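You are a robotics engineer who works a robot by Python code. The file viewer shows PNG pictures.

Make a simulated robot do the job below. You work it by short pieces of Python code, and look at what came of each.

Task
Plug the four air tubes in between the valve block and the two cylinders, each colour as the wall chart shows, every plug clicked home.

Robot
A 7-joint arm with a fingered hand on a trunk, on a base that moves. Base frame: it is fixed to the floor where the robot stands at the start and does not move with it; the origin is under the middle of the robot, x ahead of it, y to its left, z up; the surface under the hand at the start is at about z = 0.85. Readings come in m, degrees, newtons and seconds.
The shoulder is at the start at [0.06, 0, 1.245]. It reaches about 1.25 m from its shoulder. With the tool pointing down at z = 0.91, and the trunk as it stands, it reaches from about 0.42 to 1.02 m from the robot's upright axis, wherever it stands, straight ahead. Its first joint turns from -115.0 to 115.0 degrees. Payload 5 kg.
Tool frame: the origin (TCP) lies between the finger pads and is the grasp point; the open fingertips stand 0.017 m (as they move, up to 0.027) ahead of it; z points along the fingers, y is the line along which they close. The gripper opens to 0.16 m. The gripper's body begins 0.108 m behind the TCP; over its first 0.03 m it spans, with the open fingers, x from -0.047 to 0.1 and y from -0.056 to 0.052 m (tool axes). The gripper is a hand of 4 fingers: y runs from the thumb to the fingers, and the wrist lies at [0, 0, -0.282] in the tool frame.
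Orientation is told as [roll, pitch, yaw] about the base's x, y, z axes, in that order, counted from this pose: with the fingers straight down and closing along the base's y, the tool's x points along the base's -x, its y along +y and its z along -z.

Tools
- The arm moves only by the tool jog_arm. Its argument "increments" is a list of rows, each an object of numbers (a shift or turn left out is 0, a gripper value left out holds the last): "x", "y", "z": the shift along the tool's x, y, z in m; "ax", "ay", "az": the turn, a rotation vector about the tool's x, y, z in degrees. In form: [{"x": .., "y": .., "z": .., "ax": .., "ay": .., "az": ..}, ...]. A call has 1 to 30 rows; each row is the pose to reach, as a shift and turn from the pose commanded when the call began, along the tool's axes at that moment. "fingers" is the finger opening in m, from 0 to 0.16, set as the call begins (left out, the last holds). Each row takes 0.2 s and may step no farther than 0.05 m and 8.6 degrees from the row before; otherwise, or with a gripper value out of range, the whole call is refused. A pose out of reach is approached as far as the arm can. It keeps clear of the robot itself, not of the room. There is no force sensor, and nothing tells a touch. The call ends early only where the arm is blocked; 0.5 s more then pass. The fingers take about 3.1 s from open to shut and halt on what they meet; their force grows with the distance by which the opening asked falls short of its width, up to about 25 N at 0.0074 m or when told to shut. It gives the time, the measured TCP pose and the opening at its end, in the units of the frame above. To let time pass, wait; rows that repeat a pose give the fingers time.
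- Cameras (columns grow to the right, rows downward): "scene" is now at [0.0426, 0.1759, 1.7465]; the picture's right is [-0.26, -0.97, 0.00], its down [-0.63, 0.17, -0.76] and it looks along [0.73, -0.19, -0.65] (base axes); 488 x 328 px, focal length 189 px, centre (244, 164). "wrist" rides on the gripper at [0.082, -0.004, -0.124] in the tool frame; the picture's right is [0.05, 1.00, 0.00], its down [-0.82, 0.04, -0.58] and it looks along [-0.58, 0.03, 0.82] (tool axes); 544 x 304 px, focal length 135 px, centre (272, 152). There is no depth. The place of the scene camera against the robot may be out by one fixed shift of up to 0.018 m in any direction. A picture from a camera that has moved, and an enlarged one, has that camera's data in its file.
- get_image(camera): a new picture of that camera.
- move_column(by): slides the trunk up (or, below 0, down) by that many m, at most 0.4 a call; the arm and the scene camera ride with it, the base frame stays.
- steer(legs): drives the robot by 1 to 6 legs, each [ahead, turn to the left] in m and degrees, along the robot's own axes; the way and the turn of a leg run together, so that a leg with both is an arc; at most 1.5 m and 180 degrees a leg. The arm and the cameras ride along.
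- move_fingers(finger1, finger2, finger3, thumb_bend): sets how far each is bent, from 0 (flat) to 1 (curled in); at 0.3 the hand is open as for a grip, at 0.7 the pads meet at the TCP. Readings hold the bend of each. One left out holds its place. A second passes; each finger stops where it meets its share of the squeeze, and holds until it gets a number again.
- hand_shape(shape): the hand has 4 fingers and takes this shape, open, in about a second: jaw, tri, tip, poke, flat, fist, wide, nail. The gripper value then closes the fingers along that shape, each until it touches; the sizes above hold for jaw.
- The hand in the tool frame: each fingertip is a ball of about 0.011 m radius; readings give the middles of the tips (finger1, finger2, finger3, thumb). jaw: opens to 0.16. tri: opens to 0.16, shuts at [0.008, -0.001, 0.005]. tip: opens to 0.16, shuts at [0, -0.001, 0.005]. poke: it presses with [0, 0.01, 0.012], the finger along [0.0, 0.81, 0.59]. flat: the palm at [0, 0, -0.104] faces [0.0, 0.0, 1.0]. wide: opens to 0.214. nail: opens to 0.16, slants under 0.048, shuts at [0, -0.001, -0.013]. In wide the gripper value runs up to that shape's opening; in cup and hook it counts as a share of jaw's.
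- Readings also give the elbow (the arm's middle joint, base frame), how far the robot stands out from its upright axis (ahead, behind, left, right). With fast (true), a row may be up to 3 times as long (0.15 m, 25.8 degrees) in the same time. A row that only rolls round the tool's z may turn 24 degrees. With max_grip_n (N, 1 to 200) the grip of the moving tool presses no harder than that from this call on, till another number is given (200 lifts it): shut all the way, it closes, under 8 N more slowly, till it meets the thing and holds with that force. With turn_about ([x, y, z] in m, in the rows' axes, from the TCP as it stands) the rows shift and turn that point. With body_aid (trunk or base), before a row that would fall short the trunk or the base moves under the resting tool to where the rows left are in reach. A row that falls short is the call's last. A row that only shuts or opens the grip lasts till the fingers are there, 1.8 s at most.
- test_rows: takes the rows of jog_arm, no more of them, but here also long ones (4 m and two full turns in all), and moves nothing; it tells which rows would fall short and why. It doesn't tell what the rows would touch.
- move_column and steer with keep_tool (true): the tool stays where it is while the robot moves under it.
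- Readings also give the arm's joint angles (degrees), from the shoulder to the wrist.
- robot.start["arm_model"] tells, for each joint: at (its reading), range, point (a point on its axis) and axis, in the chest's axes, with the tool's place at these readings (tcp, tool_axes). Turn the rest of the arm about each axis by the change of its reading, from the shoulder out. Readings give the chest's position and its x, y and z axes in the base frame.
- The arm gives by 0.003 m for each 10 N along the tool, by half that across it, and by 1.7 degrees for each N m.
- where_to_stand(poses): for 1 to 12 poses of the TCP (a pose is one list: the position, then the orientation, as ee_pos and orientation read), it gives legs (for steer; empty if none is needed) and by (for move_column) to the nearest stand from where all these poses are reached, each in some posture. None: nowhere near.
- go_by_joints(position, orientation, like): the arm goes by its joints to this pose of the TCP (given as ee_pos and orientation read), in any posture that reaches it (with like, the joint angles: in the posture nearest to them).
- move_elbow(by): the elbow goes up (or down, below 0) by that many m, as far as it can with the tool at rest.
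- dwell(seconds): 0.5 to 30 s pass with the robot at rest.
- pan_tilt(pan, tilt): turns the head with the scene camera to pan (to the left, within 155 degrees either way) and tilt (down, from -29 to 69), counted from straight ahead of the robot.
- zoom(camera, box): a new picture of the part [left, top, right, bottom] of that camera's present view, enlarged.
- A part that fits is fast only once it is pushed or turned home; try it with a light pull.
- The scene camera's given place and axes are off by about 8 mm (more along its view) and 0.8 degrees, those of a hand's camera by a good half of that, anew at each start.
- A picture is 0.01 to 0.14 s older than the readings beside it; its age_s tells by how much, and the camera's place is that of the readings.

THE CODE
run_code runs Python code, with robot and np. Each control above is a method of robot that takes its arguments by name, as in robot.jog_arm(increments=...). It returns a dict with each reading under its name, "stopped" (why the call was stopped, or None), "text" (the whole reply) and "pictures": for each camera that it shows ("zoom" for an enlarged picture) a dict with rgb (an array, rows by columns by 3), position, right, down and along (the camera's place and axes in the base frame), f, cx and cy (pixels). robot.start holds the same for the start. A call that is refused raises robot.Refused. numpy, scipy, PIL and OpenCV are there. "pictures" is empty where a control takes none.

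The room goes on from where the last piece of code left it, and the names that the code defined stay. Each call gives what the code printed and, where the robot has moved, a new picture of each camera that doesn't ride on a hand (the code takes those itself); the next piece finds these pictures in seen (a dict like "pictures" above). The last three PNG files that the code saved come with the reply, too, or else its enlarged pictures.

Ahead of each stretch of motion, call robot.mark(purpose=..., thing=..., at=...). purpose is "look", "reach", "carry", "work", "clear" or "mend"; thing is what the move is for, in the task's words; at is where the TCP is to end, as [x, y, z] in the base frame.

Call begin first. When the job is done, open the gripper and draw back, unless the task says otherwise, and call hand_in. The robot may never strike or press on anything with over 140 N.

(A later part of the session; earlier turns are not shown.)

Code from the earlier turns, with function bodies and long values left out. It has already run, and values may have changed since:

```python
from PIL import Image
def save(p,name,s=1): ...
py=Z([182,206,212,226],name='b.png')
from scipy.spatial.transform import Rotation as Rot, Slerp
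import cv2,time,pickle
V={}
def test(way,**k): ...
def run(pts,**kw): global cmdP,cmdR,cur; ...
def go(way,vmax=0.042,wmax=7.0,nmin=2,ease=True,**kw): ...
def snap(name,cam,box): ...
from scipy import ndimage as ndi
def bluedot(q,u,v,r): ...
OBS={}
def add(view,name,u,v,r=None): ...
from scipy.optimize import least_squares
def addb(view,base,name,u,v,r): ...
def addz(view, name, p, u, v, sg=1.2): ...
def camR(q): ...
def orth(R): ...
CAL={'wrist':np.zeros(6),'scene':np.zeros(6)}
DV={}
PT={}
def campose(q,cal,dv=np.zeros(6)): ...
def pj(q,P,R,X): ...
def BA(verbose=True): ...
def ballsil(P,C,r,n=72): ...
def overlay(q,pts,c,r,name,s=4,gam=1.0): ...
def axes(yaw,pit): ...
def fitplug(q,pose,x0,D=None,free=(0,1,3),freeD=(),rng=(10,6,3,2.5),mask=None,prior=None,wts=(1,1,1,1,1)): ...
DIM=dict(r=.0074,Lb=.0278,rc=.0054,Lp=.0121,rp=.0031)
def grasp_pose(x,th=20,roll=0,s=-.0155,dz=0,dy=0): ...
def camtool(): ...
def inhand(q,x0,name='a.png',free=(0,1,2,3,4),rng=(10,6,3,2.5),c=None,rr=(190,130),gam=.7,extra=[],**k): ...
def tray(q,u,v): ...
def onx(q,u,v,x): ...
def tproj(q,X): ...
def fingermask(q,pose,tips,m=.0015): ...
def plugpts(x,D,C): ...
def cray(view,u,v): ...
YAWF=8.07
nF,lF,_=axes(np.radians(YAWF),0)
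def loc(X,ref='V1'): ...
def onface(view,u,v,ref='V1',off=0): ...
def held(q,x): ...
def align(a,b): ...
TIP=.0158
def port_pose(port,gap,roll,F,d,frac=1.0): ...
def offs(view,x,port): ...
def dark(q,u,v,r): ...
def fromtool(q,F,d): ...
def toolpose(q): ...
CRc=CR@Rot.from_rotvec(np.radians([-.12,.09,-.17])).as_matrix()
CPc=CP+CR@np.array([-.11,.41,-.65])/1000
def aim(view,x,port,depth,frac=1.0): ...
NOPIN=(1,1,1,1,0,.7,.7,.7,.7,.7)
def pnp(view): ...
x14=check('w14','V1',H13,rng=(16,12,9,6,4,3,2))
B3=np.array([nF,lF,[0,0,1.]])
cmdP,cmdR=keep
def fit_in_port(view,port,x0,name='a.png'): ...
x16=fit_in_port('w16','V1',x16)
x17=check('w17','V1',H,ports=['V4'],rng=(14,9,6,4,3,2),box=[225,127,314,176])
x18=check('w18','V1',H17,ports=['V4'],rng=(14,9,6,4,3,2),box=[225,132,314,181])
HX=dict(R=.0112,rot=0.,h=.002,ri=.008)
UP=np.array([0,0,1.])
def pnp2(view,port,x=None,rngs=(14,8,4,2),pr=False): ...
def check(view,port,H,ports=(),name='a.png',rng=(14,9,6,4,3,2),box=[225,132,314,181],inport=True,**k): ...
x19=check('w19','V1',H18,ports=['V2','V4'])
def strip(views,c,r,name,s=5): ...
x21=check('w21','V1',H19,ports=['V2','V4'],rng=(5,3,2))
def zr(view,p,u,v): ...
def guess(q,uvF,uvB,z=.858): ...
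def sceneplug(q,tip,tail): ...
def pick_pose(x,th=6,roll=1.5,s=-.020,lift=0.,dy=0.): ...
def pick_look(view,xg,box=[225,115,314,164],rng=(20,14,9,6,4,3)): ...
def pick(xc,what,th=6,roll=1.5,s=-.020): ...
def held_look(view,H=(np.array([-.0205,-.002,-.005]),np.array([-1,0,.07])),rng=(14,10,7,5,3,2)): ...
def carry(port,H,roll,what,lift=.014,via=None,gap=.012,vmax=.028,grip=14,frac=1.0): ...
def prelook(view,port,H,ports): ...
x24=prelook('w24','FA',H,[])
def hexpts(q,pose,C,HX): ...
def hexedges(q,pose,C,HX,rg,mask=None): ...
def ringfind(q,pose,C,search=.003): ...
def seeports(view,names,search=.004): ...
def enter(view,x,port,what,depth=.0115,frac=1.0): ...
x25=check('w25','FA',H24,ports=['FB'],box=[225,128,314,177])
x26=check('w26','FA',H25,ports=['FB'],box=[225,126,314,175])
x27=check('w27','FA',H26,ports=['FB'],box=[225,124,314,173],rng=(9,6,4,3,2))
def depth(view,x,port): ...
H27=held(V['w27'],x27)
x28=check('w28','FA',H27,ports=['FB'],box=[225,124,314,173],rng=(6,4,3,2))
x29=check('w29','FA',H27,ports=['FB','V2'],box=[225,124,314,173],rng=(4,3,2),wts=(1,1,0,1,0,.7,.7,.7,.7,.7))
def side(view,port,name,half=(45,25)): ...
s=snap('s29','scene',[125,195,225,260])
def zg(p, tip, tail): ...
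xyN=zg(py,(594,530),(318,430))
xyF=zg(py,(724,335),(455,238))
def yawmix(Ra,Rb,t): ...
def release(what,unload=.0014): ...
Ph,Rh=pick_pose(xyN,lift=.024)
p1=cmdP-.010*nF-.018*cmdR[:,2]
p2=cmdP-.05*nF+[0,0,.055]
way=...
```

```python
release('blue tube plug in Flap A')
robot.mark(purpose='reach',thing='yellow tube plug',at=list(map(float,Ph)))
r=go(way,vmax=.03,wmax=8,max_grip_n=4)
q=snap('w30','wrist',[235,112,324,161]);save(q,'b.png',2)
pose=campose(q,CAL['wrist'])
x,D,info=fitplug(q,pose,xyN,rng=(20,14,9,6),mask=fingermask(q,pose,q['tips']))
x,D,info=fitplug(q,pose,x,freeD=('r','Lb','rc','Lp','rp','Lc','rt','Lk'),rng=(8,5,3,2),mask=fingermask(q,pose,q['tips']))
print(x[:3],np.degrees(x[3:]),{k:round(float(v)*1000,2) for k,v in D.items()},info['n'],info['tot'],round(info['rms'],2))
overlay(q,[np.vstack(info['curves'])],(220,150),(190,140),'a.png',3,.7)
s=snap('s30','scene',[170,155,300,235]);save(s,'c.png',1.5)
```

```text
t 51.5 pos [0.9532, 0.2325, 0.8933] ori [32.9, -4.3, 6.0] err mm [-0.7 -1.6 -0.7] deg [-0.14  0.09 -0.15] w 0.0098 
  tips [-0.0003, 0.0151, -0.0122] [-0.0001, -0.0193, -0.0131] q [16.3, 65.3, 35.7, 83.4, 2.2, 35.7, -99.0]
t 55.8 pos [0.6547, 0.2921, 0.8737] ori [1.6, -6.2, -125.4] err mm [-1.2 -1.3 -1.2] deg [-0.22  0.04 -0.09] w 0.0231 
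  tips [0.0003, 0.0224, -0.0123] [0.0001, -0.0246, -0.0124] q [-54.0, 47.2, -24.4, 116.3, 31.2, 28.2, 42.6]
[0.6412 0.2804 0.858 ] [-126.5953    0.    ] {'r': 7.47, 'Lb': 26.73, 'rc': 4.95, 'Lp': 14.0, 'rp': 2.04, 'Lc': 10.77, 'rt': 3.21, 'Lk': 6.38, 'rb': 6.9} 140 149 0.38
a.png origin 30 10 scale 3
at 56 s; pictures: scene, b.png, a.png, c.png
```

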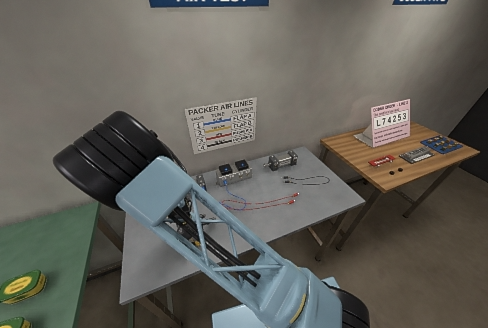

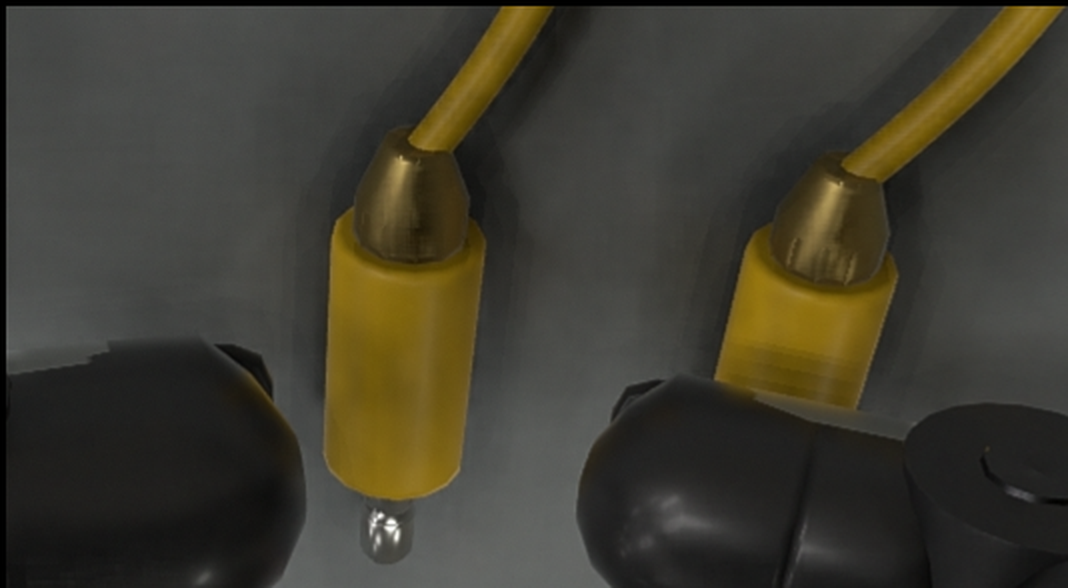

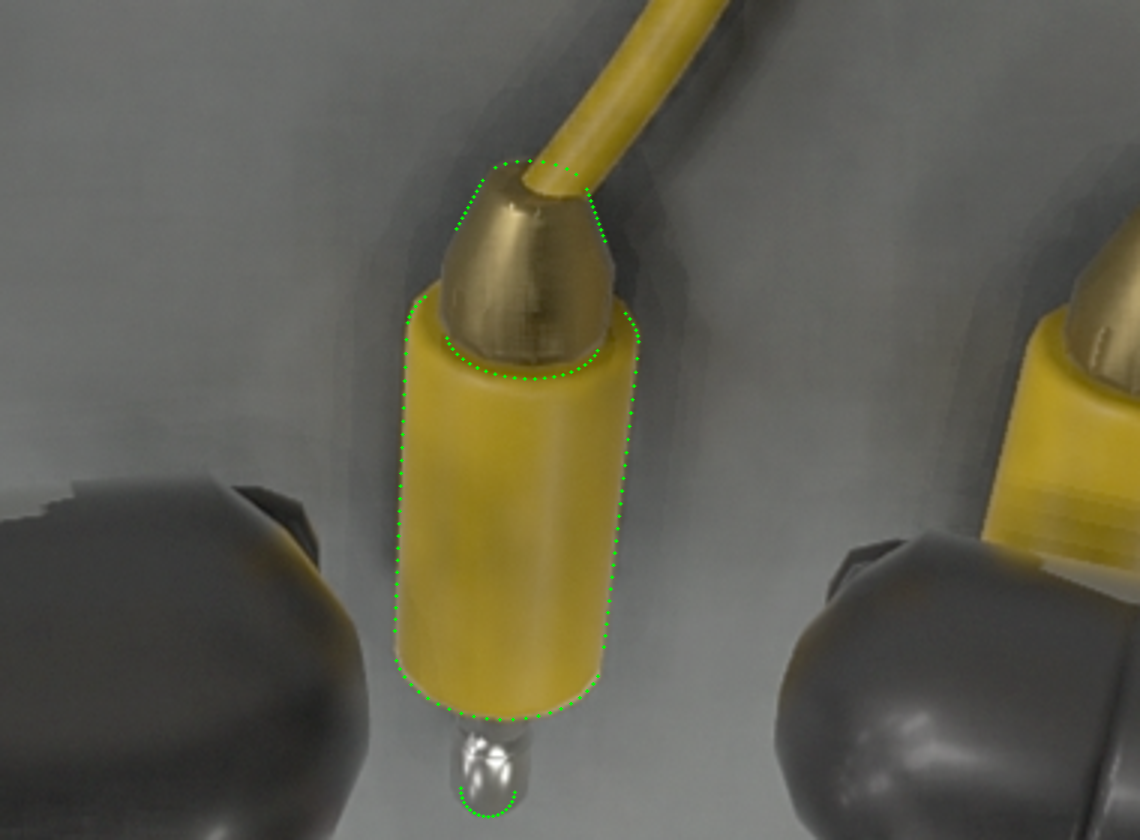

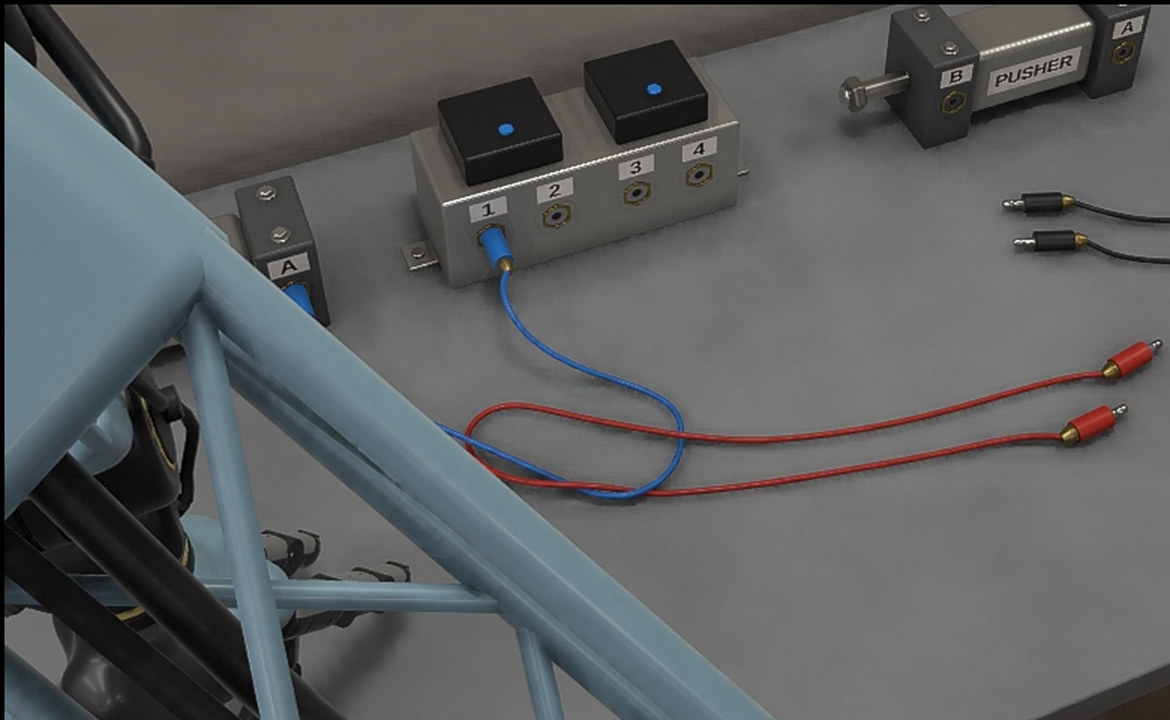

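```python
def tocmd(q,x):
    F,d=held(q,x);dd=q['cmdR']@d;xc=np.r_[q['cmdP']+q['cmdR']@F,np.arctan2(dd[1],dd[0]),0];print('in cmd frame',xc[:3],np.degrees(xc[3]));return xc
x30=inhand(V['w30'],x,free=(0,1,2,3),rng=(3,2),wts=(1,1,1,0,1,.7,.7,.7,.7,.7));x30=inhand(V['w30'],x30,free=(0,1,2,3),rng=(2,2),name=None);xc=tocmd(V['w30'],x30)
def slide(xc,what,by=.030):
    P0_,Rg=pick_pose(xc,lift=.0092);d,l,u=axes(xc[3],0)
    robot.mark(purpose='reach',thing=what,at=list(map(float,P0_-by*l)))
    return go([(P0_+[0,0,.004]-.002*l,Rg),(P0_-.007*l,Rg),(P0_-by*l,Rg)],vmax=.009)
r=slide(xc,'yellow tube plug')
q=snap('w31','wrist',[245,122,334,171]);save(q,'b.png',2)
x31=inhand(q,fromtool(q,[-.0195,.007,.003],[-1,-.07,.105]),free=(0,1,3),rng=(14,9,6,4,3),wts=(1,1,1,0,1,.7,.7,.7,.7,.7),name=None);x31=inhand(q,x31,free=(0,1,2,3),rng=(2.5,2));xc=tocmd(q,x31)
```

```text
plug [0.6413 0.2806 0.8583] [-126.56    0.  ] 126 128 0.36
 tip 1 [-20.2  25.6  29.7] tip 3 [-18.9 -21.4  28.5]
 in tool [-16.1  -4.5  18.6] [-0.994  -0.0243  0.1067]
a.png origin 10 43 scale 3
plug [0.6415 0.2808 0.8584] [-126.56    0.  ] 141 149 0.37
 tip 1 [-20.   25.6  29.5] tip 3 [-18.7 -21.4  28.3]
 in tool [-15.9  -4.5  18.4] [-0.994  -0.0243  0.1067]
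in cmd frame [0.6424 0.2812 0.8582] -126.52931734544335
t 57.3 pos [0.6311, 0.3128, 0.859] ori [1.6, -6.0, -126.6] err mm [-0.   0.  -1.1] deg [-0.06 -0.07  0.1 ] w 0.0232 
  tips [0.0003, 0.0224, -0.0123] [0.0001, -0.0246, -0.0124] q [-56.3, 48.2, -23.2, 117.1, 32.9, 26.6, 45.4]
plug [0.6254 0.2955 0.8593] [-129.63    0.03] 93 108 0.53
 tip 1 [-19.8  14.   13.5] tip 3 [-17.  -32.9  12.3]
 in tool [-17.2   6.9   2.8] [-0.993  -0.0554  0.1047]
plug [0.625  0.2949 0.8584] [-129.61    0.03] 123 130 0.49
 tip 1 [-20.5  13.9  14.4] tip 3 [-17.8 -33.   13.2]
 in tool [-17.8   7.    3.7] [-0.993  -0.0552  0.1047]
a.png origin 11 35 scale 3
in cmd frame [0.626  0.294  0.8585] -129.6904638421225
at 57 s; pictures: scene, b.png, a.png
```

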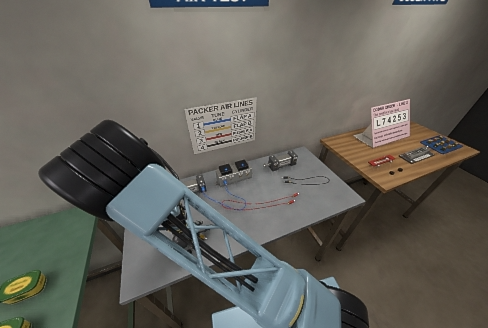

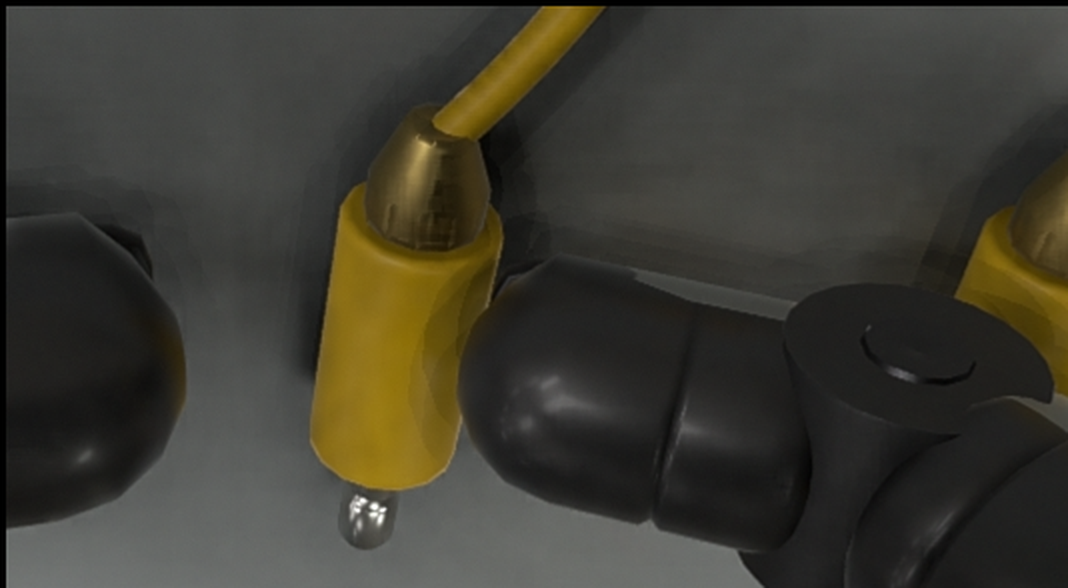

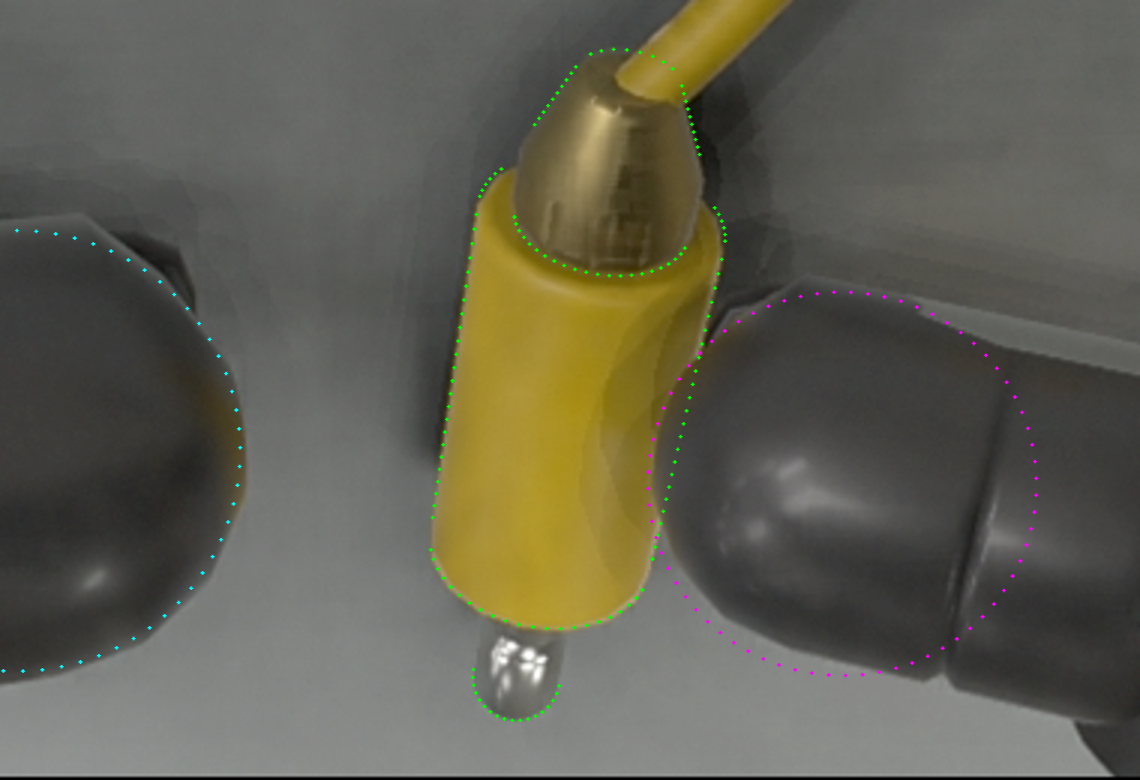

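```python
def pick(xc,what,th=6,roll=1.5,s=-.0195,first=.009):
    Pg,Rg=pick_pose(xc,th,roll,s)
    robot.mark(purpose='reach',thing=what,at=list(map(float,Pg)))
    go([(Pg+[0,0,first],Rg),(Pg,Rg)],vmax=.008)
    run([(cmdP,cmdR)],fingers=0.0,max_grip_n=4)
    robot.mark(purpose='carry',thing=what,at=list(map(float,Pg+[0,0,.028])))
    return go([(Pg+[0,0,.028],Rg)],vmax=.008)
r=pick(xc,'yellow tube plug',first=.006)
H=held_look('w32',(np.array([-.0205,-.001,-.002]),np.array([-1,-.02,.08])))
```

```text
t 58.4 pos [0.6395, 0.3067, 0.8503] ori [1.7, -6.2, -129.9] err mm [ 0.3  0.1 -0.6] deg [-0.28 -0.02 -0.03] w 0.0229 
  tips [0.0003, 0.0224, -0.0123] [0.0001, -0.0246, -0.0124] q [-55.2, 49.4, -23.3, 116.3, 34.1, 26.7, 46.6]
t 59.7 pos [0.6399, 0.3065, 0.8501] ori [1.7, -6.2, -130.0] err mm [ 0.7 -0.1 -0.8] deg [-0.28 -0.02 -0.13] w 0.0105 
  tips [0.0003, 0.0138, -0.0119] [-0.0005, -0.0192, -0.0139] q [-55.1, 49.4, -23.2, 116.3, 34.1, 26.7, 46.6]
t 61.0 pos [0.6395, 0.3062, 0.8787] ori [1.6, -6.2, -129.9] err mm [ 0.3 -0.4 -0.2] deg [-0.21  0.06 -0.04] w 0.0093 
  tips [0.0003, 0.0138, -0.0119] [-0.0003, -0.0183, -0.0137] q [-56.5, 46.7, -25.1, 117.0, 32.6, 28.9, 47.7]
plug [0.624  0.2906 0.8818] [-130.45    1.54] 81 98 0.5
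 tip 1 [-22.8  14.6   8.6] tip 3 [-22.  -17.6   9.6]
 in tool [-21.6  -1.3  -1.9] [-0.9967 -0.0122  0.08  ]
plug [0.6246 0.2914 0.8827] [-130.46    0.98] 90 97 0.42
 tip 1 [-21.9  14.6   7.5] tip 3 [-21.1 -17.5   8.4]
 in tool [-20.7  -1.3  -2.9] [-0.9959 -0.0127  0.0896]
a.png origin 83 40 scale 3
at 61 s; pictures: scene, a.png
```

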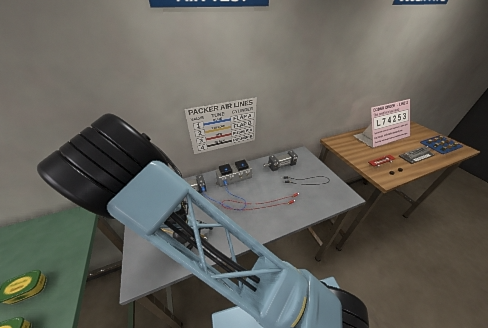

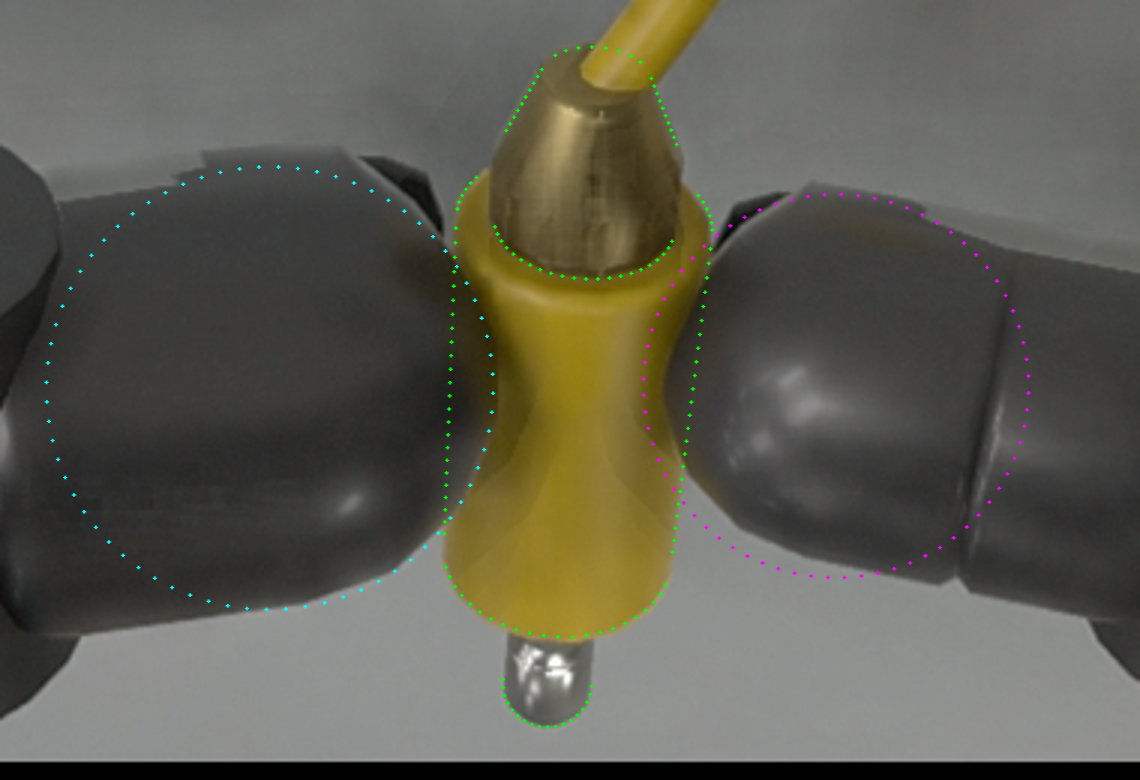

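```python
def prelook(view,port,H,ports):
    q=snap(view,'wrist',[225,128,314,194])
    x=inhand(q,fromtool(q,*H),rng=(8,5,3,2.5,2),name=None);DV[view]=np.zeros(6)
    seeports(view,[port]+list(ports));DV[view]=pnp(view);pnp2(view,port,x,rngs=(4,3,2));offs(view,x,port)
    ps=campose(q,CAL['wrist'],DV[view]);p0=campose(q,CAL['wrist'])
    overlay(q,[np.vstack([pj(q,*p0,c) for c in plugpts(x,DIM,p0[0])]),np.vstack(hexpts(q,ps,PT[port],HX)+[pj(q,*ps,PT[port])])],(267,198),(267,198),'a.png',2,.7)
    Image.fromarray(q['full']).resize((1088,608),Image.LANCZOS).save('c.png')
    Rt=ps[1]@CRc.T;print('tool-cmd',np.round(B3@(ps[0]-Rt@CPc-q['cmdP'])*1e3,1))
    return x
P1,R1=port_pose('FB',.012,6,*H)
via=[(cmdP+[.03,.012,.028],yawmix(cmdR,R1,.18)),((cmdP+P1)/2+[0,.01,.035],yawmix(cmdR,R1,.6)),(P1-.035*nF+[0,0,.008],yawmix(cmdR,R1,.95))]
r=carry('FB',H,6,'yellow tube plug to Flap B',via=via)
x33=prelook('w33','FB',H,[])
```

```text
every row is in reach
t 66.0 pos [0.9044, 0.3751, 0.8922] ori [6.0, -5.4, 8.0] err mm [ 0.2 -0.7  0.7] deg [ 0.04 -0.21 -0.25] w 0.0069 
  tips [-0.0003, 0.0133, -0.0115] [-0.0004, -0.0166, -0.0137] q [-17.3, 56.7, 14.0, 83.3, -13.0, 34.5, -63.7]
plug [0.9251 0.3756 0.897 ] [ 8.34 -1.72] 71 79 0.4
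 tip 1 [-20.4  13.8   6.7] tip 3 [-20.4 -16.2   5.7]
 in tool [-19.8  -1.3  -3.9] [-0.9924 -0.0075  0.1227]
FB [271.4 294.4] score 29.5 pred diff [8.8 1.2]
dv [-0.02 -1.92 -0.18  0.    0.01 -0.01]
w33 dv [ 0.83 -1.71 -0.87 -0.   -0.01 -0.01] hex n 49 rms 0.21
tip - hole (in, left, up) mm [-10.89  -1.91   0.58] angle (left, up) [ 0.27 -1.72]
a.png origin 0 0 scale 2
tool-cmd [ 1.8 -3.3 -0.9]
at 66 s; pictures: scene, a.png, c.png
```

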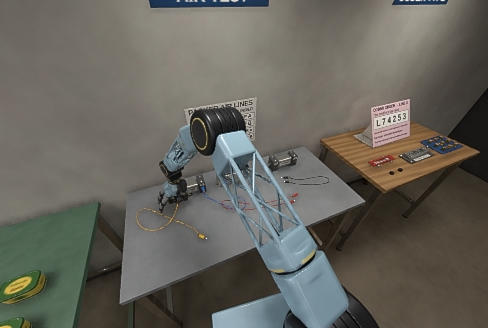

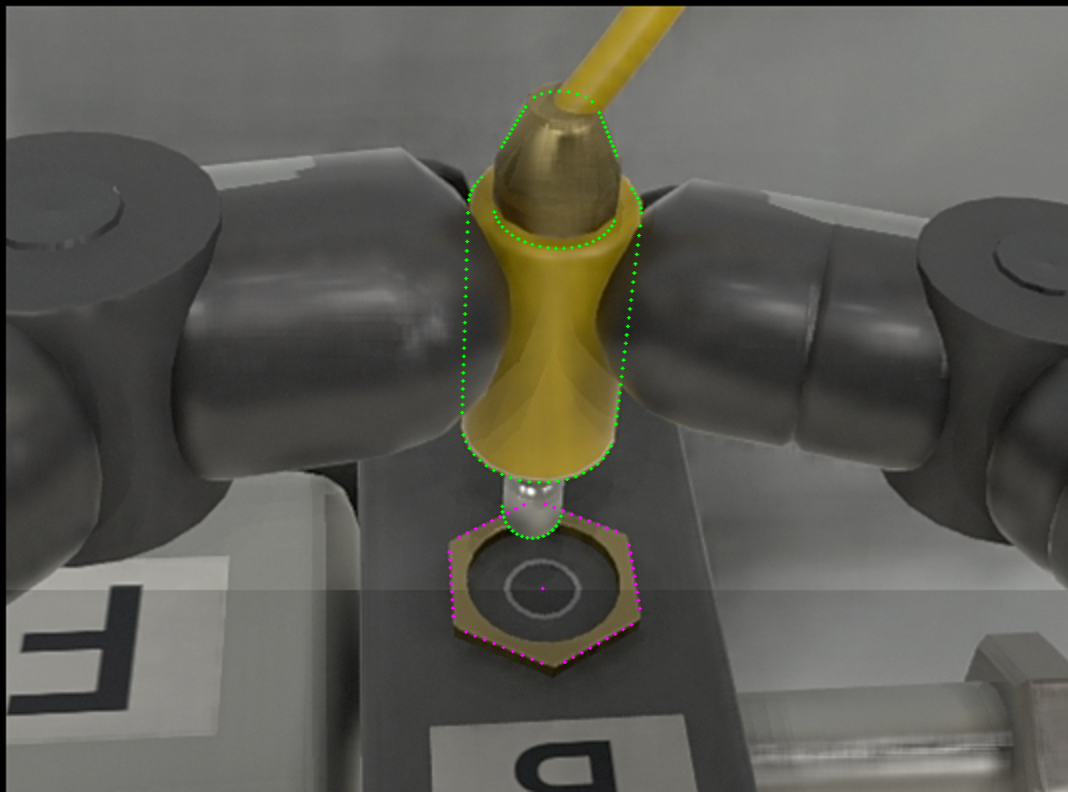

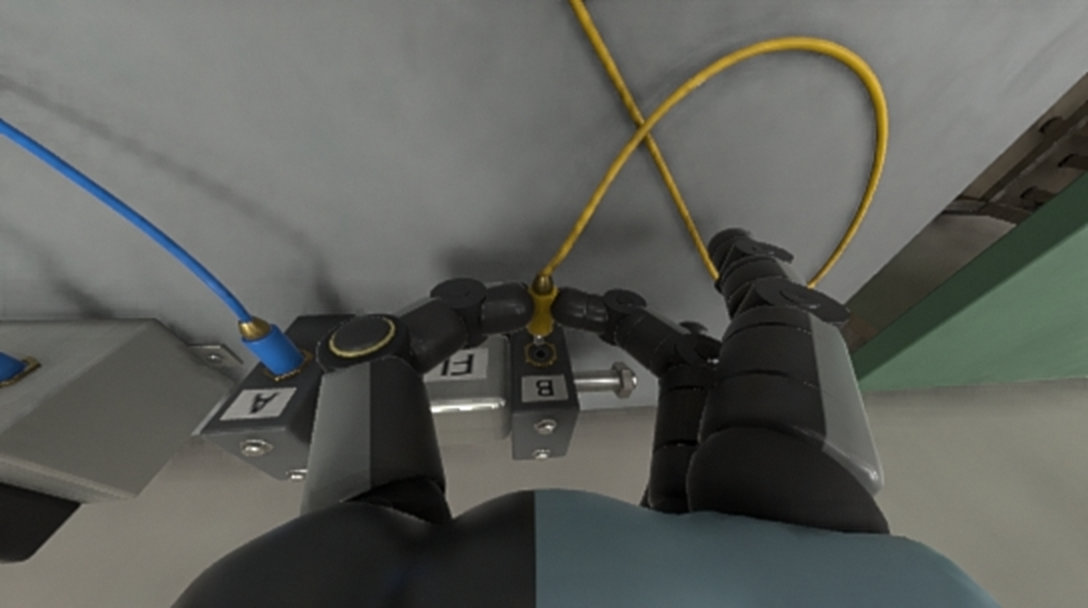

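```python
q=V['w33']
def show(view,x,c=(275,160),r=(110,140),s=4):
    q=V[view];p0=campose(q,CAL['wrist']);overlay(q,[np.vstack([pj(q,*p0,c) for c in plugpts(x,DIM,p0[0])])],c,r,'a.png',s,.7)
x33=inhand(q,x33,rng=(6,4,3,2),name=None,wts=(1,1,1,0,1,.7,.7,.5,.7,.7));offs('w33',x33,'FB')
x33=inhand(q,x33,rng=(2,2),name=None);offs('w33',x33,'FB');show('w33',x33)
qq=side('w33','FA','b.png')
```

```text
plug [0.9251 0.3755 0.897 ] [ 8.27 -1.41] 60 70 0.36
 tip 1 [-20.4  13.7   6.8] tip 3 [-20.3 -16.2   5.8]
 in tool [-19.8  -1.3  -3.9] [-0.9931 -0.0082  0.1172]
tip - hole (in, left, up) mm [-10.93  -1.93   0.66] angle (left, up) [ 0.19 -1.4 ]
plug [0.925  0.3755 0.8971] [ 8.34 -1.76] 71 79 0.43
 tip 1 [-20.3  13.8   6.6] tip 3 [-20.3 -16.2   5.6]
 in tool [-19.7  -1.3  -4. ] [-0.9923 -0.0076  0.1233]
tip - hole (in, left, up) mm [-11.    -1.93   0.67] angle (left, up) [ 0.26 -1.75]
a.png origin 165 20 scale 4
b.png origin 0 0 scale 2
at 66 s; pictures: a.png, b.png
```

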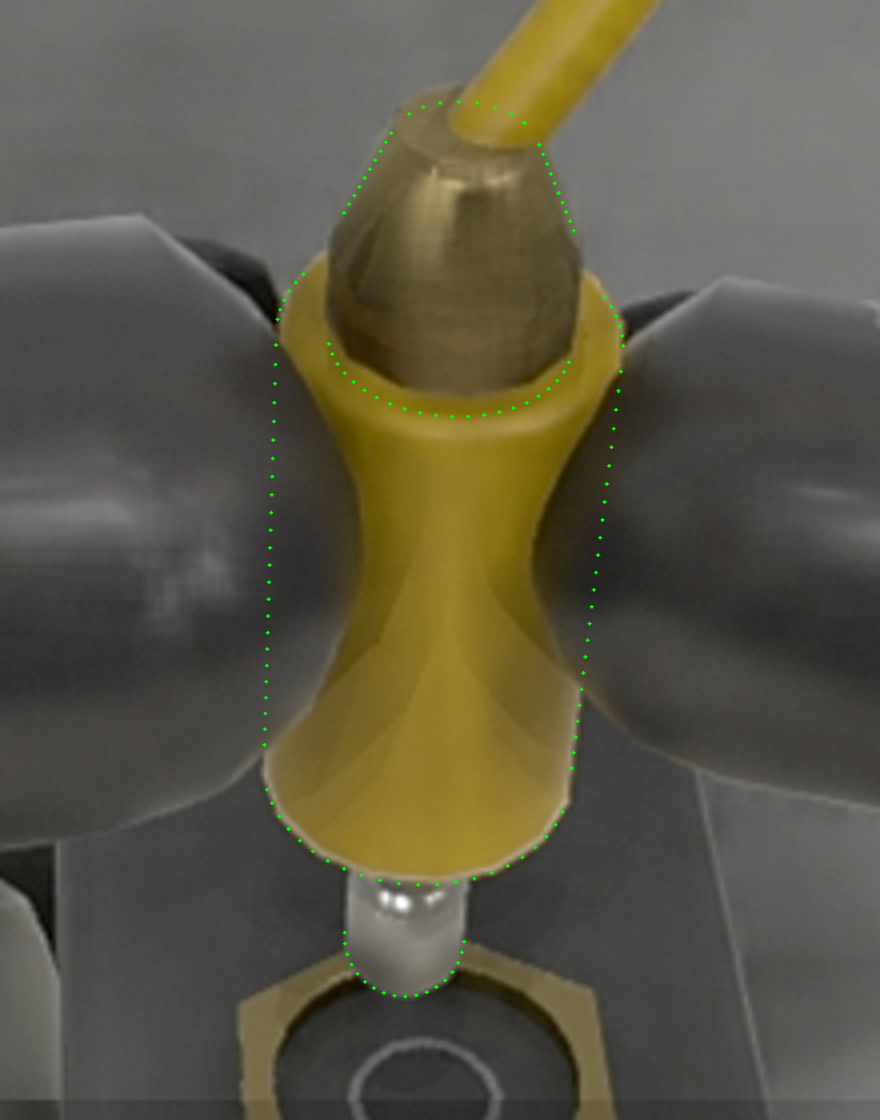

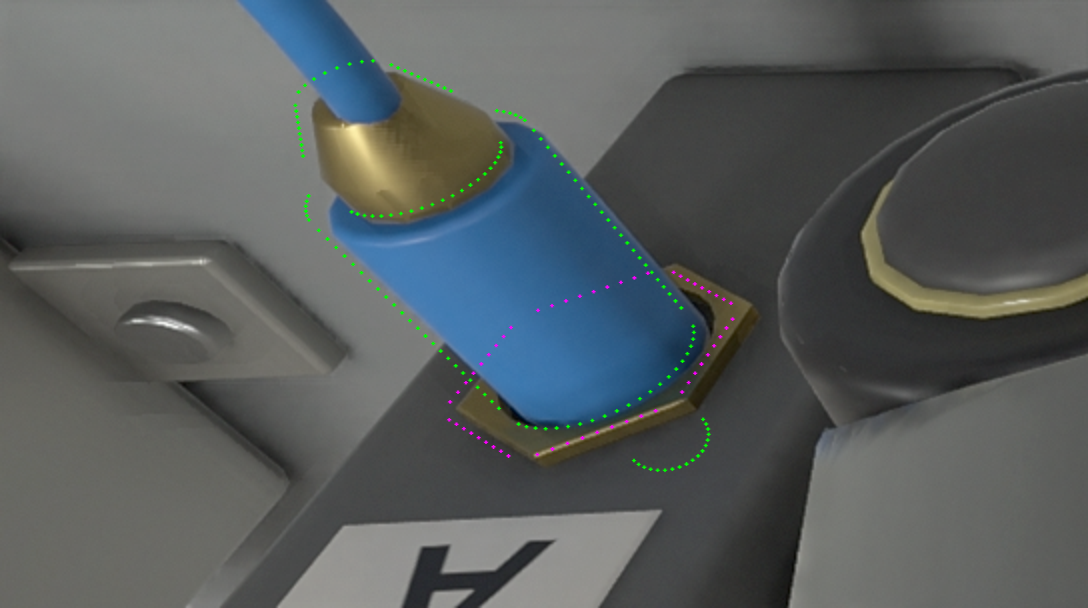

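```python
def prep(q):
    a=q['rgb'].astype(float)+12;L=(q['rgb'].mean(2)/255.)**.7*255
    q['lin']=ndi.gaussian_filter(np.dstack([70*np.log(a[...,0]/a[...,2]),70*np.log(a[...,0]/a[...,1]),1.1*L]),(.7,.7,0))
_snap=snap
def snap(name,cam,box):
    q=_snap(name,cam,box);prep(q);return q
for v in('w30','w31','w32','w33','w24','w10','w22'): prep(V[v])
xx=inhand(V['w30'],x30,rng=(7,5,3,2),name=None)
xx=inhand(V['w24'],x24,rng=(7,5,3,2),name=None);print(x24[:3],np.degrees(x24[3:]))
x33=inhand(V['w33'],x33,rng=(8,6,4,3,2),name=None);offs('w33',x33,'FB');show('w33',x33)
```

```text
plug [0.6411 0.2804 0.8577] [-126.64    0.17] 148 149 0.37
 tip 1 [-20.5  25.6  30.3] tip 3 [-19.2 -21.4  29.1]
 in tool [-16.4  -4.5  19.2] [-0.9943 -0.0256  0.1037]
plug [0.947  0.2268 0.8951] [8.81 0.66] 81 84 0.41
 tip 1 [-22.8   6.1  16. ] tip 3 [-22.  -18.9   0.1]
 in tool [-21.7  -0.6  -1.3] [-0.9968 -0.012   0.0787]
[0.9463 0.2263 0.8957] [9.0096 0.3398]
plug [0.9265 0.376  0.8954] [8.05 0.38] 74 83 0.56
 tip 1 [-21.7  13.4   9. ] tip 3 [-21.5 -16.6   8. ]
 in tool [-21.1  -1.2  -2.1] [-0.9963 -0.0086  0.086 ]
tip - hole (in, left, up) mm [-9.44 -1.72 -0.44] angle (left, up) [-0.03  0.38]
a.png origin 165 20 scale 4
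at 66 s; pictures: a.png
```

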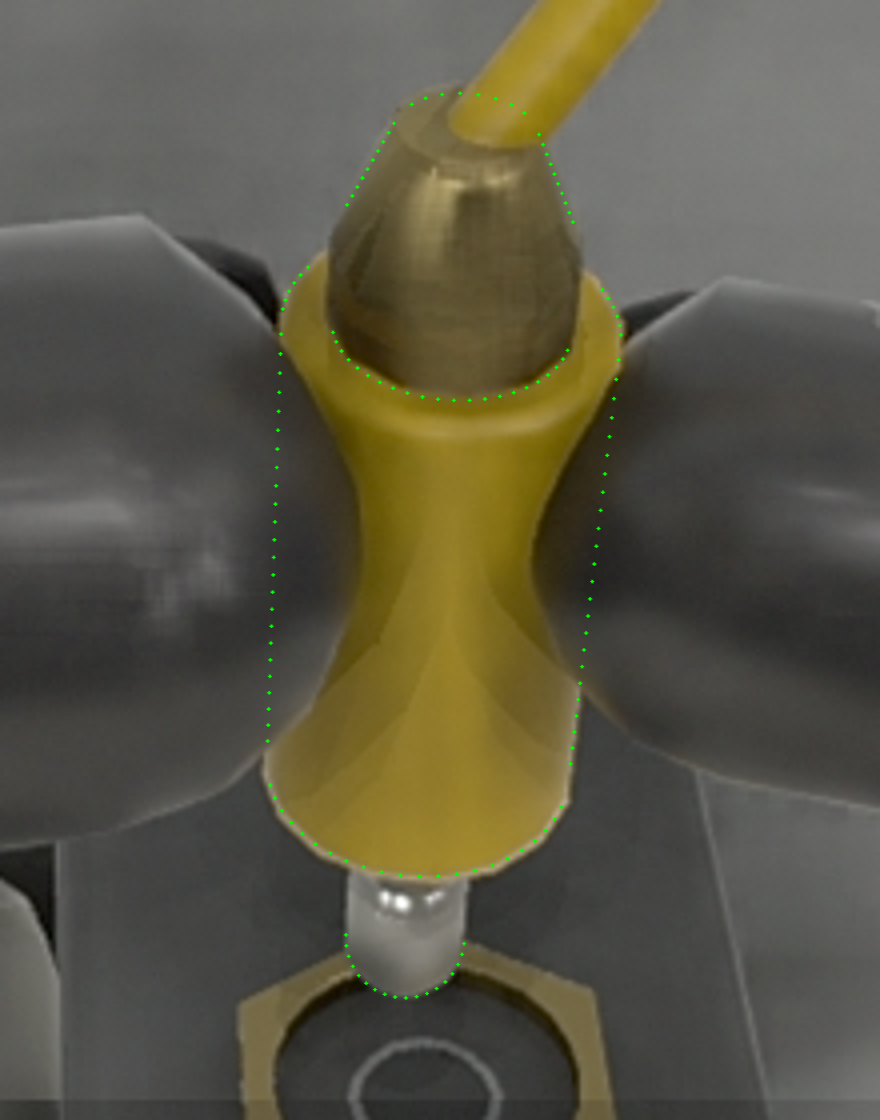

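```python
DONE=['V1','FA']
def zoomat(view,X):
    q=V[view];pose=campose(q,CAL['wrist'],DV.get(view,np.zeros(6)));c=(pj(q,*pose,X)[0]-[q['cx'],q['cy']])/6+[272,152]
    x0=np.clip(c[0]-544/12,0,544-544/6);y0=np.clip(c[1]-304/12,0,304-304/6)
    return robot.zoom(camera='wrist',box=[float(x0),float(y0),float(x0+544/6),float(y0+304/6)])['pictures']['zoom']
def hullmask(q,pose,x,m=-3):
    poly=cv2.convexHull(np.vstack([pj(q,*pose,c) for i,c in enumerate(plugpts(x,DIM,pose[0])) if i!=4]).astype(np.float32))
    return lambda U:np.array([cv2.pointPolygonTest(poly,(float(u),float(v)),True)<m for u,v in U],float)
def pnp3(view,port,x,others=(),rngs=(12,7,4,2)):
    q=V[view];ks=[k for k in OBS if k[0]==view];dv=DV.get(view,np.zeros(6)).copy();p0=campose(q,CAL['wrist'])
    fm=fingermask(q,p0,q['tips'],.0005);hm=hullmask(q,p0,x)
    items=[(q,port)]+[(zoomat(view,PT[o]),o) for o in others]
    for rg in rngs:
        ps=campose(q,CAL['wrist'],dv);ed=[]
        for i,(qq,o) in enumerate(items):
            m=(lambda U:fm(U)*hm(U)) if i==0 else (hullmask(qq,ps,np.r_[PT[o],np.radians(YAWF),0],-6) if o in DONE else None)
            ed.append(hexedges(qq,ps,PT[o],HX,rg if i==0 else rg*1.5,m))
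        def f(dv):
            ps=campose(q,CAL['wrist'],dv)
            return np.concatenate([((np.vstack(hexpts(qq,ps,PT[o],HX))-E)*N).sum(1)*W/(.8 if i==0 else 2.) for i,((qq,o),(E,N,W)) in enumerate(zip(items,ed))]+[(pj(q,*ps,PT[k[1]])[0]-OBS[k][:2])/OBS[k][2] for k in ks]+[dv[:3]/.001,dv[3:]/np.radians(.07)])
        dv=least_squares(f,dv,x_scale=.001,loss='soft_l1').x
    r=f(dv);print(view,'dv',np.round(dv*np.r_[[1000]*3,[57.3]*3],2),'hex n',[int(e[2].sum()) for e in ed],'rms',[round(float(np.sqrt((r[54*i:54*i+54]**2).sum()/max(1,e[2].sum()))),2) for i,e in enumerate(ed)]);DV[view]=dv
    ps=campose(q,CAL['wrist'],dv);Rt=ps[1]@CRc.T;print('tool-cmd',np.round(B3@(ps[0]-Rt@CPc-q['cmdP'])*1e3,1))
pnp3('w33','FB',x33,['FA']);offs('w33',x33,'FB')
def nearer(view,x,mm):
    P=campose(V[view],CAL['wrist'])[0];v=P-x[:3];y=x.copy();y[:3]+=v/np.linalg.norm(v)*mm/1e3;return y
x33n=nearer('w33',x33,1.4);offs('w33',x33n,'FB');print(held(V['w33'],x33n))
```

```text
w33 dv [-0.01 -1.95 -0.21 -0.1  -0.04 -0.01] hex n [49, 28] rms [0.42, 0.39]
tool-cmd [ 0.9 -3.4 -0.2]
tip - hole (in, left, up) mm [-10.31  -1.83   0.25] angle (left, up) [-0.03  0.4 ]
tip - hole (in, left, up) mm [-11.31  -1.97   1.22] angle (left, up) [-0.03  0.4 ]
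(array([-0.0202, -0.0012, -0.0032]), array([-0.9963, -0.0086,  0.086 ]))
at 66 s; pictures: 368_zoom.png
```

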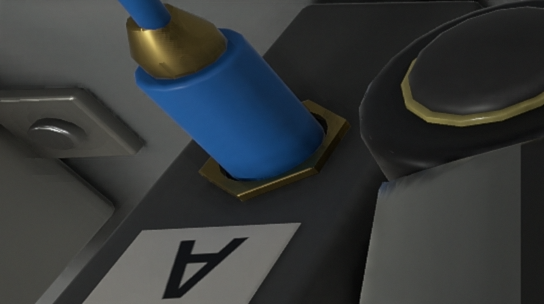

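```python
def check(view,port,H,ports=(),others=(),rng=(9,6,4,3,2),box=[225,126,314,175],wts=NOPIN,name='a.png'):
    q=snap(view,'wrist',box)
    x=inhand(q,fromtool(q,*H),rng=rng,name=None,wts=wts);DV[view]=np.zeros(6)
    if ports: seeports(view,ports);DV[view]=pnp(view)
    pnp3(view,port,x,others);offs(view,x,port);print('depth on axis %.1f'%depth(view,x,port))
    ps=campose(q,CAL['wrist'],DV[view]);p0=campose(q,CAL['wrist']);c=pj(q,*p0,x[:3]-.012*nF)[0]
    overlay(q,[np.vstack([pj(q,*p0,c) for c in plugpts(x,DIM,p0[0])]),np.vstack(hexpts(q,ps,PT[port],HX))],c,(150,125),name,3,.7)
    return x
H33=held(V['w33'],x33)
r=enter('w33',x33n,'FB','yellow tube plug into Flap B')
x34=check('w34','FB',H33,others=['FA'])
```

```text
tip - hole (in, left, up) mm [-11.31  -1.97   1.22] angle (left, up) [-0.03  0.4 ]
t 67.7 pos [0.9248, 0.381, 0.8875] ori [5.8, -4.7, 8.1] err mm [-1.7  0.  -3. ] deg [-0.2   0.06 -0.2 ] w 0.007 
  tips [-0.0003, 0.0133, -0.0115] [-0.0004, -0.0166, -0.0137] q [-17.3, 59.1, 14.3, 78.2, -12.9, 38.0, -64.4]
plug [0.9466 0.3807 0.8926] [6.91 3.47] 73 77 0.37
 tip 1 [-22.1  13.3  10.2] tip 3 [-21.4 -16.6   9.2]
 in tool [-21.9  -1.5  -2.4] [-0.9996 -0.0213  0.018 ]
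w34 dv [ 0.86 -1.34  0.06 -0.09 -0.02  0.04] hex n [33, 26] rms [0.29, 0.37]
tool-cmd [-1.1 -2.8 -1.8]
tip - hole (in, left, up) mm [11.19  0.19 -1.41] angle (left, up) [-1.12  3.48]
depth on axis 9.0
a.png origin 121 56 scale 3
at 68 s; pictures: scene, a.png
```

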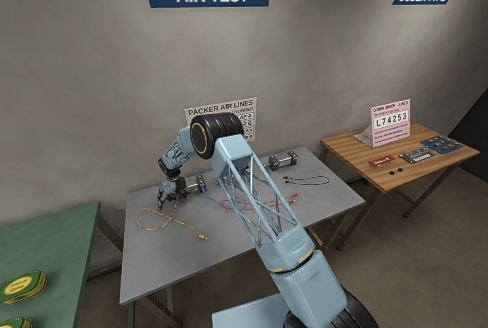

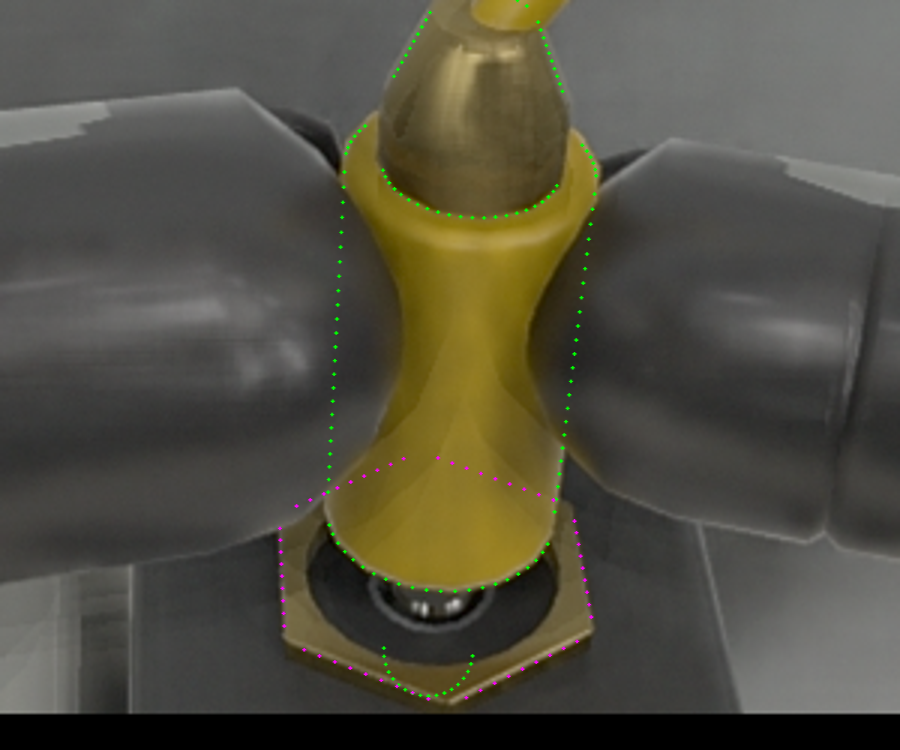

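```python
def press(by,corr=(0,0)):
    c=corr[0]*lF+corr[1]*UP
    pts=[(cmdP+c*.7,cmdR)]+[(cmdP+c+by*nF*t,cmdR) for t in(.2,.42,.62,.8,.93,1,1)]
    return run(pts,fingers=0.0,max_grip_n=25)
H34=held(V['w34'],x34)
r=press(.0122,(-.0003,.0016))
NOFR=(1,1,0,1,0,.7,.7,.7,.7,.7)
x35=check('w35','FB',H34,others=['FA'],wts=NOFR,box=[225,124,314,173])
```

```text
t 69.4 pos [0.9325, 0.3814, 0.8895] ori [5.8, -4.7, 8.1] err mm [-6.1 -1.  -2.6] deg [-0.2   0.06 -0.2 ] w 0.0063 
  tips [0.0006, 0.0118, -0.0123] [-0.0004, -0.0166, -0.0137] q [-17.2, 60.0, 14.4, 76.3, -12.9, 39.3, -64.8]
plug [0.9529 0.3831 0.8929] [ 8.28 -0.71] 48 52 0.38
 tip 1 [-21.4  12.   10. ] tip 3 [-20.4 -16.4   8.7]
 in tool [-19.9  -1.3  -1.6] [-0.9957 -0.0063  0.0923]
w35 dv [ 1.08 -2.34 -0.32  0.01 -0.   -0.  ] hex n [17, 26] rms [0.32, 0.42]
tool-cmd [-4.7 -2.4 -2.6]
tip - hole (in, left, up) mm [17.82  0.99 -2.67] angle (left, up) [ 0.21 -0.7 ]
depth on axis 15.3
a.png origin 122 57 scale 3
at 69 s; pictures: scene, a.png
```

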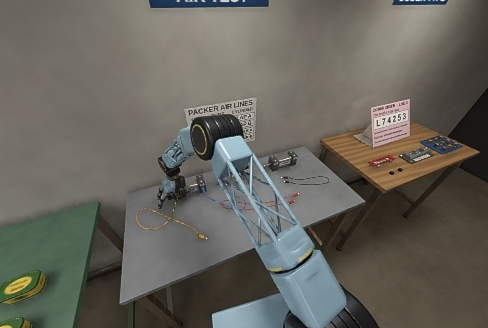

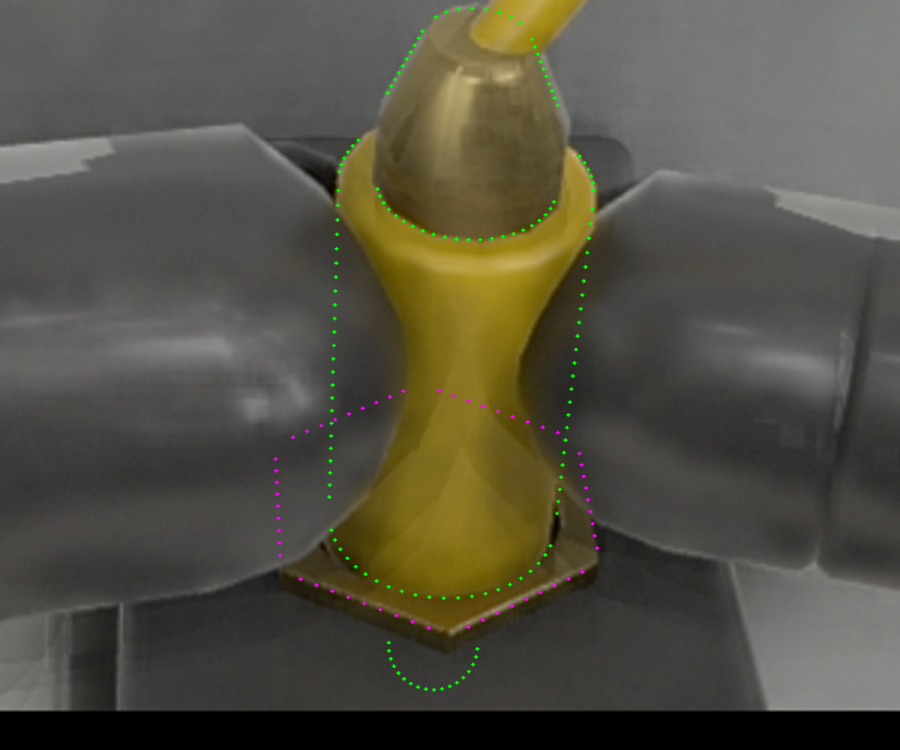

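```python
def pull(what,by):
    robot.mark(purpose='work',thing='light pull on '+what,at=list(map(float,cmdP-by*nF)))
    return go([(cmdP-by*nF,cmdR)],vmax=.0035)
r=pull('yellow plug in Flap B',.007)
x36=check('w36','FB',held(V['w35'],x35),others=['FA'],wts=NOFR,box=[225,124,314,173],rng=(4,3,2))
s=snap('s36','scene',[125,185,265,260]);save(s,'b.png',1.5)
```

```text
t 70.0 pos [0.933, 0.3819, 0.8889] ori [5.7, -4.6, 8.2] err mm [ 1.3  0.5 -3.2] deg [-0.32  0.15 -0.11] w 0.0052 
  tips [0.0003, 0.0131, -0.0118] [-0.0004, -0.0166, -0.0137] q [-17.2, 59.6, 14.4, 76.9, -13.0, 38.8, -64.7]
plug [0.953  0.3808 0.8949] [8.52 0.11] 51 56 0.43
 tip 1 [-21.   13.2   9. ] tip 3 [-20.4 -16.6   8. ]
 in tool [-20.   -1.   -2.5] [-0.9967 -0.0016  0.0809]
w36 dv [ 0.51 -0.48 -0.81  0.03  0.   -0.01] hex n [19, 26] rms [0.32, 0.41]
tool-cmd [ 1.7 -3.  -2. ]
tip - hole (in, left, up) mm [17.3   0.64 -0.93] angle (left, up) [0.44 0.12]
depth on axis 16.3
a.png origin 124 61 scale 3
at 70 s; pictures: scene, a.png, b.png
```

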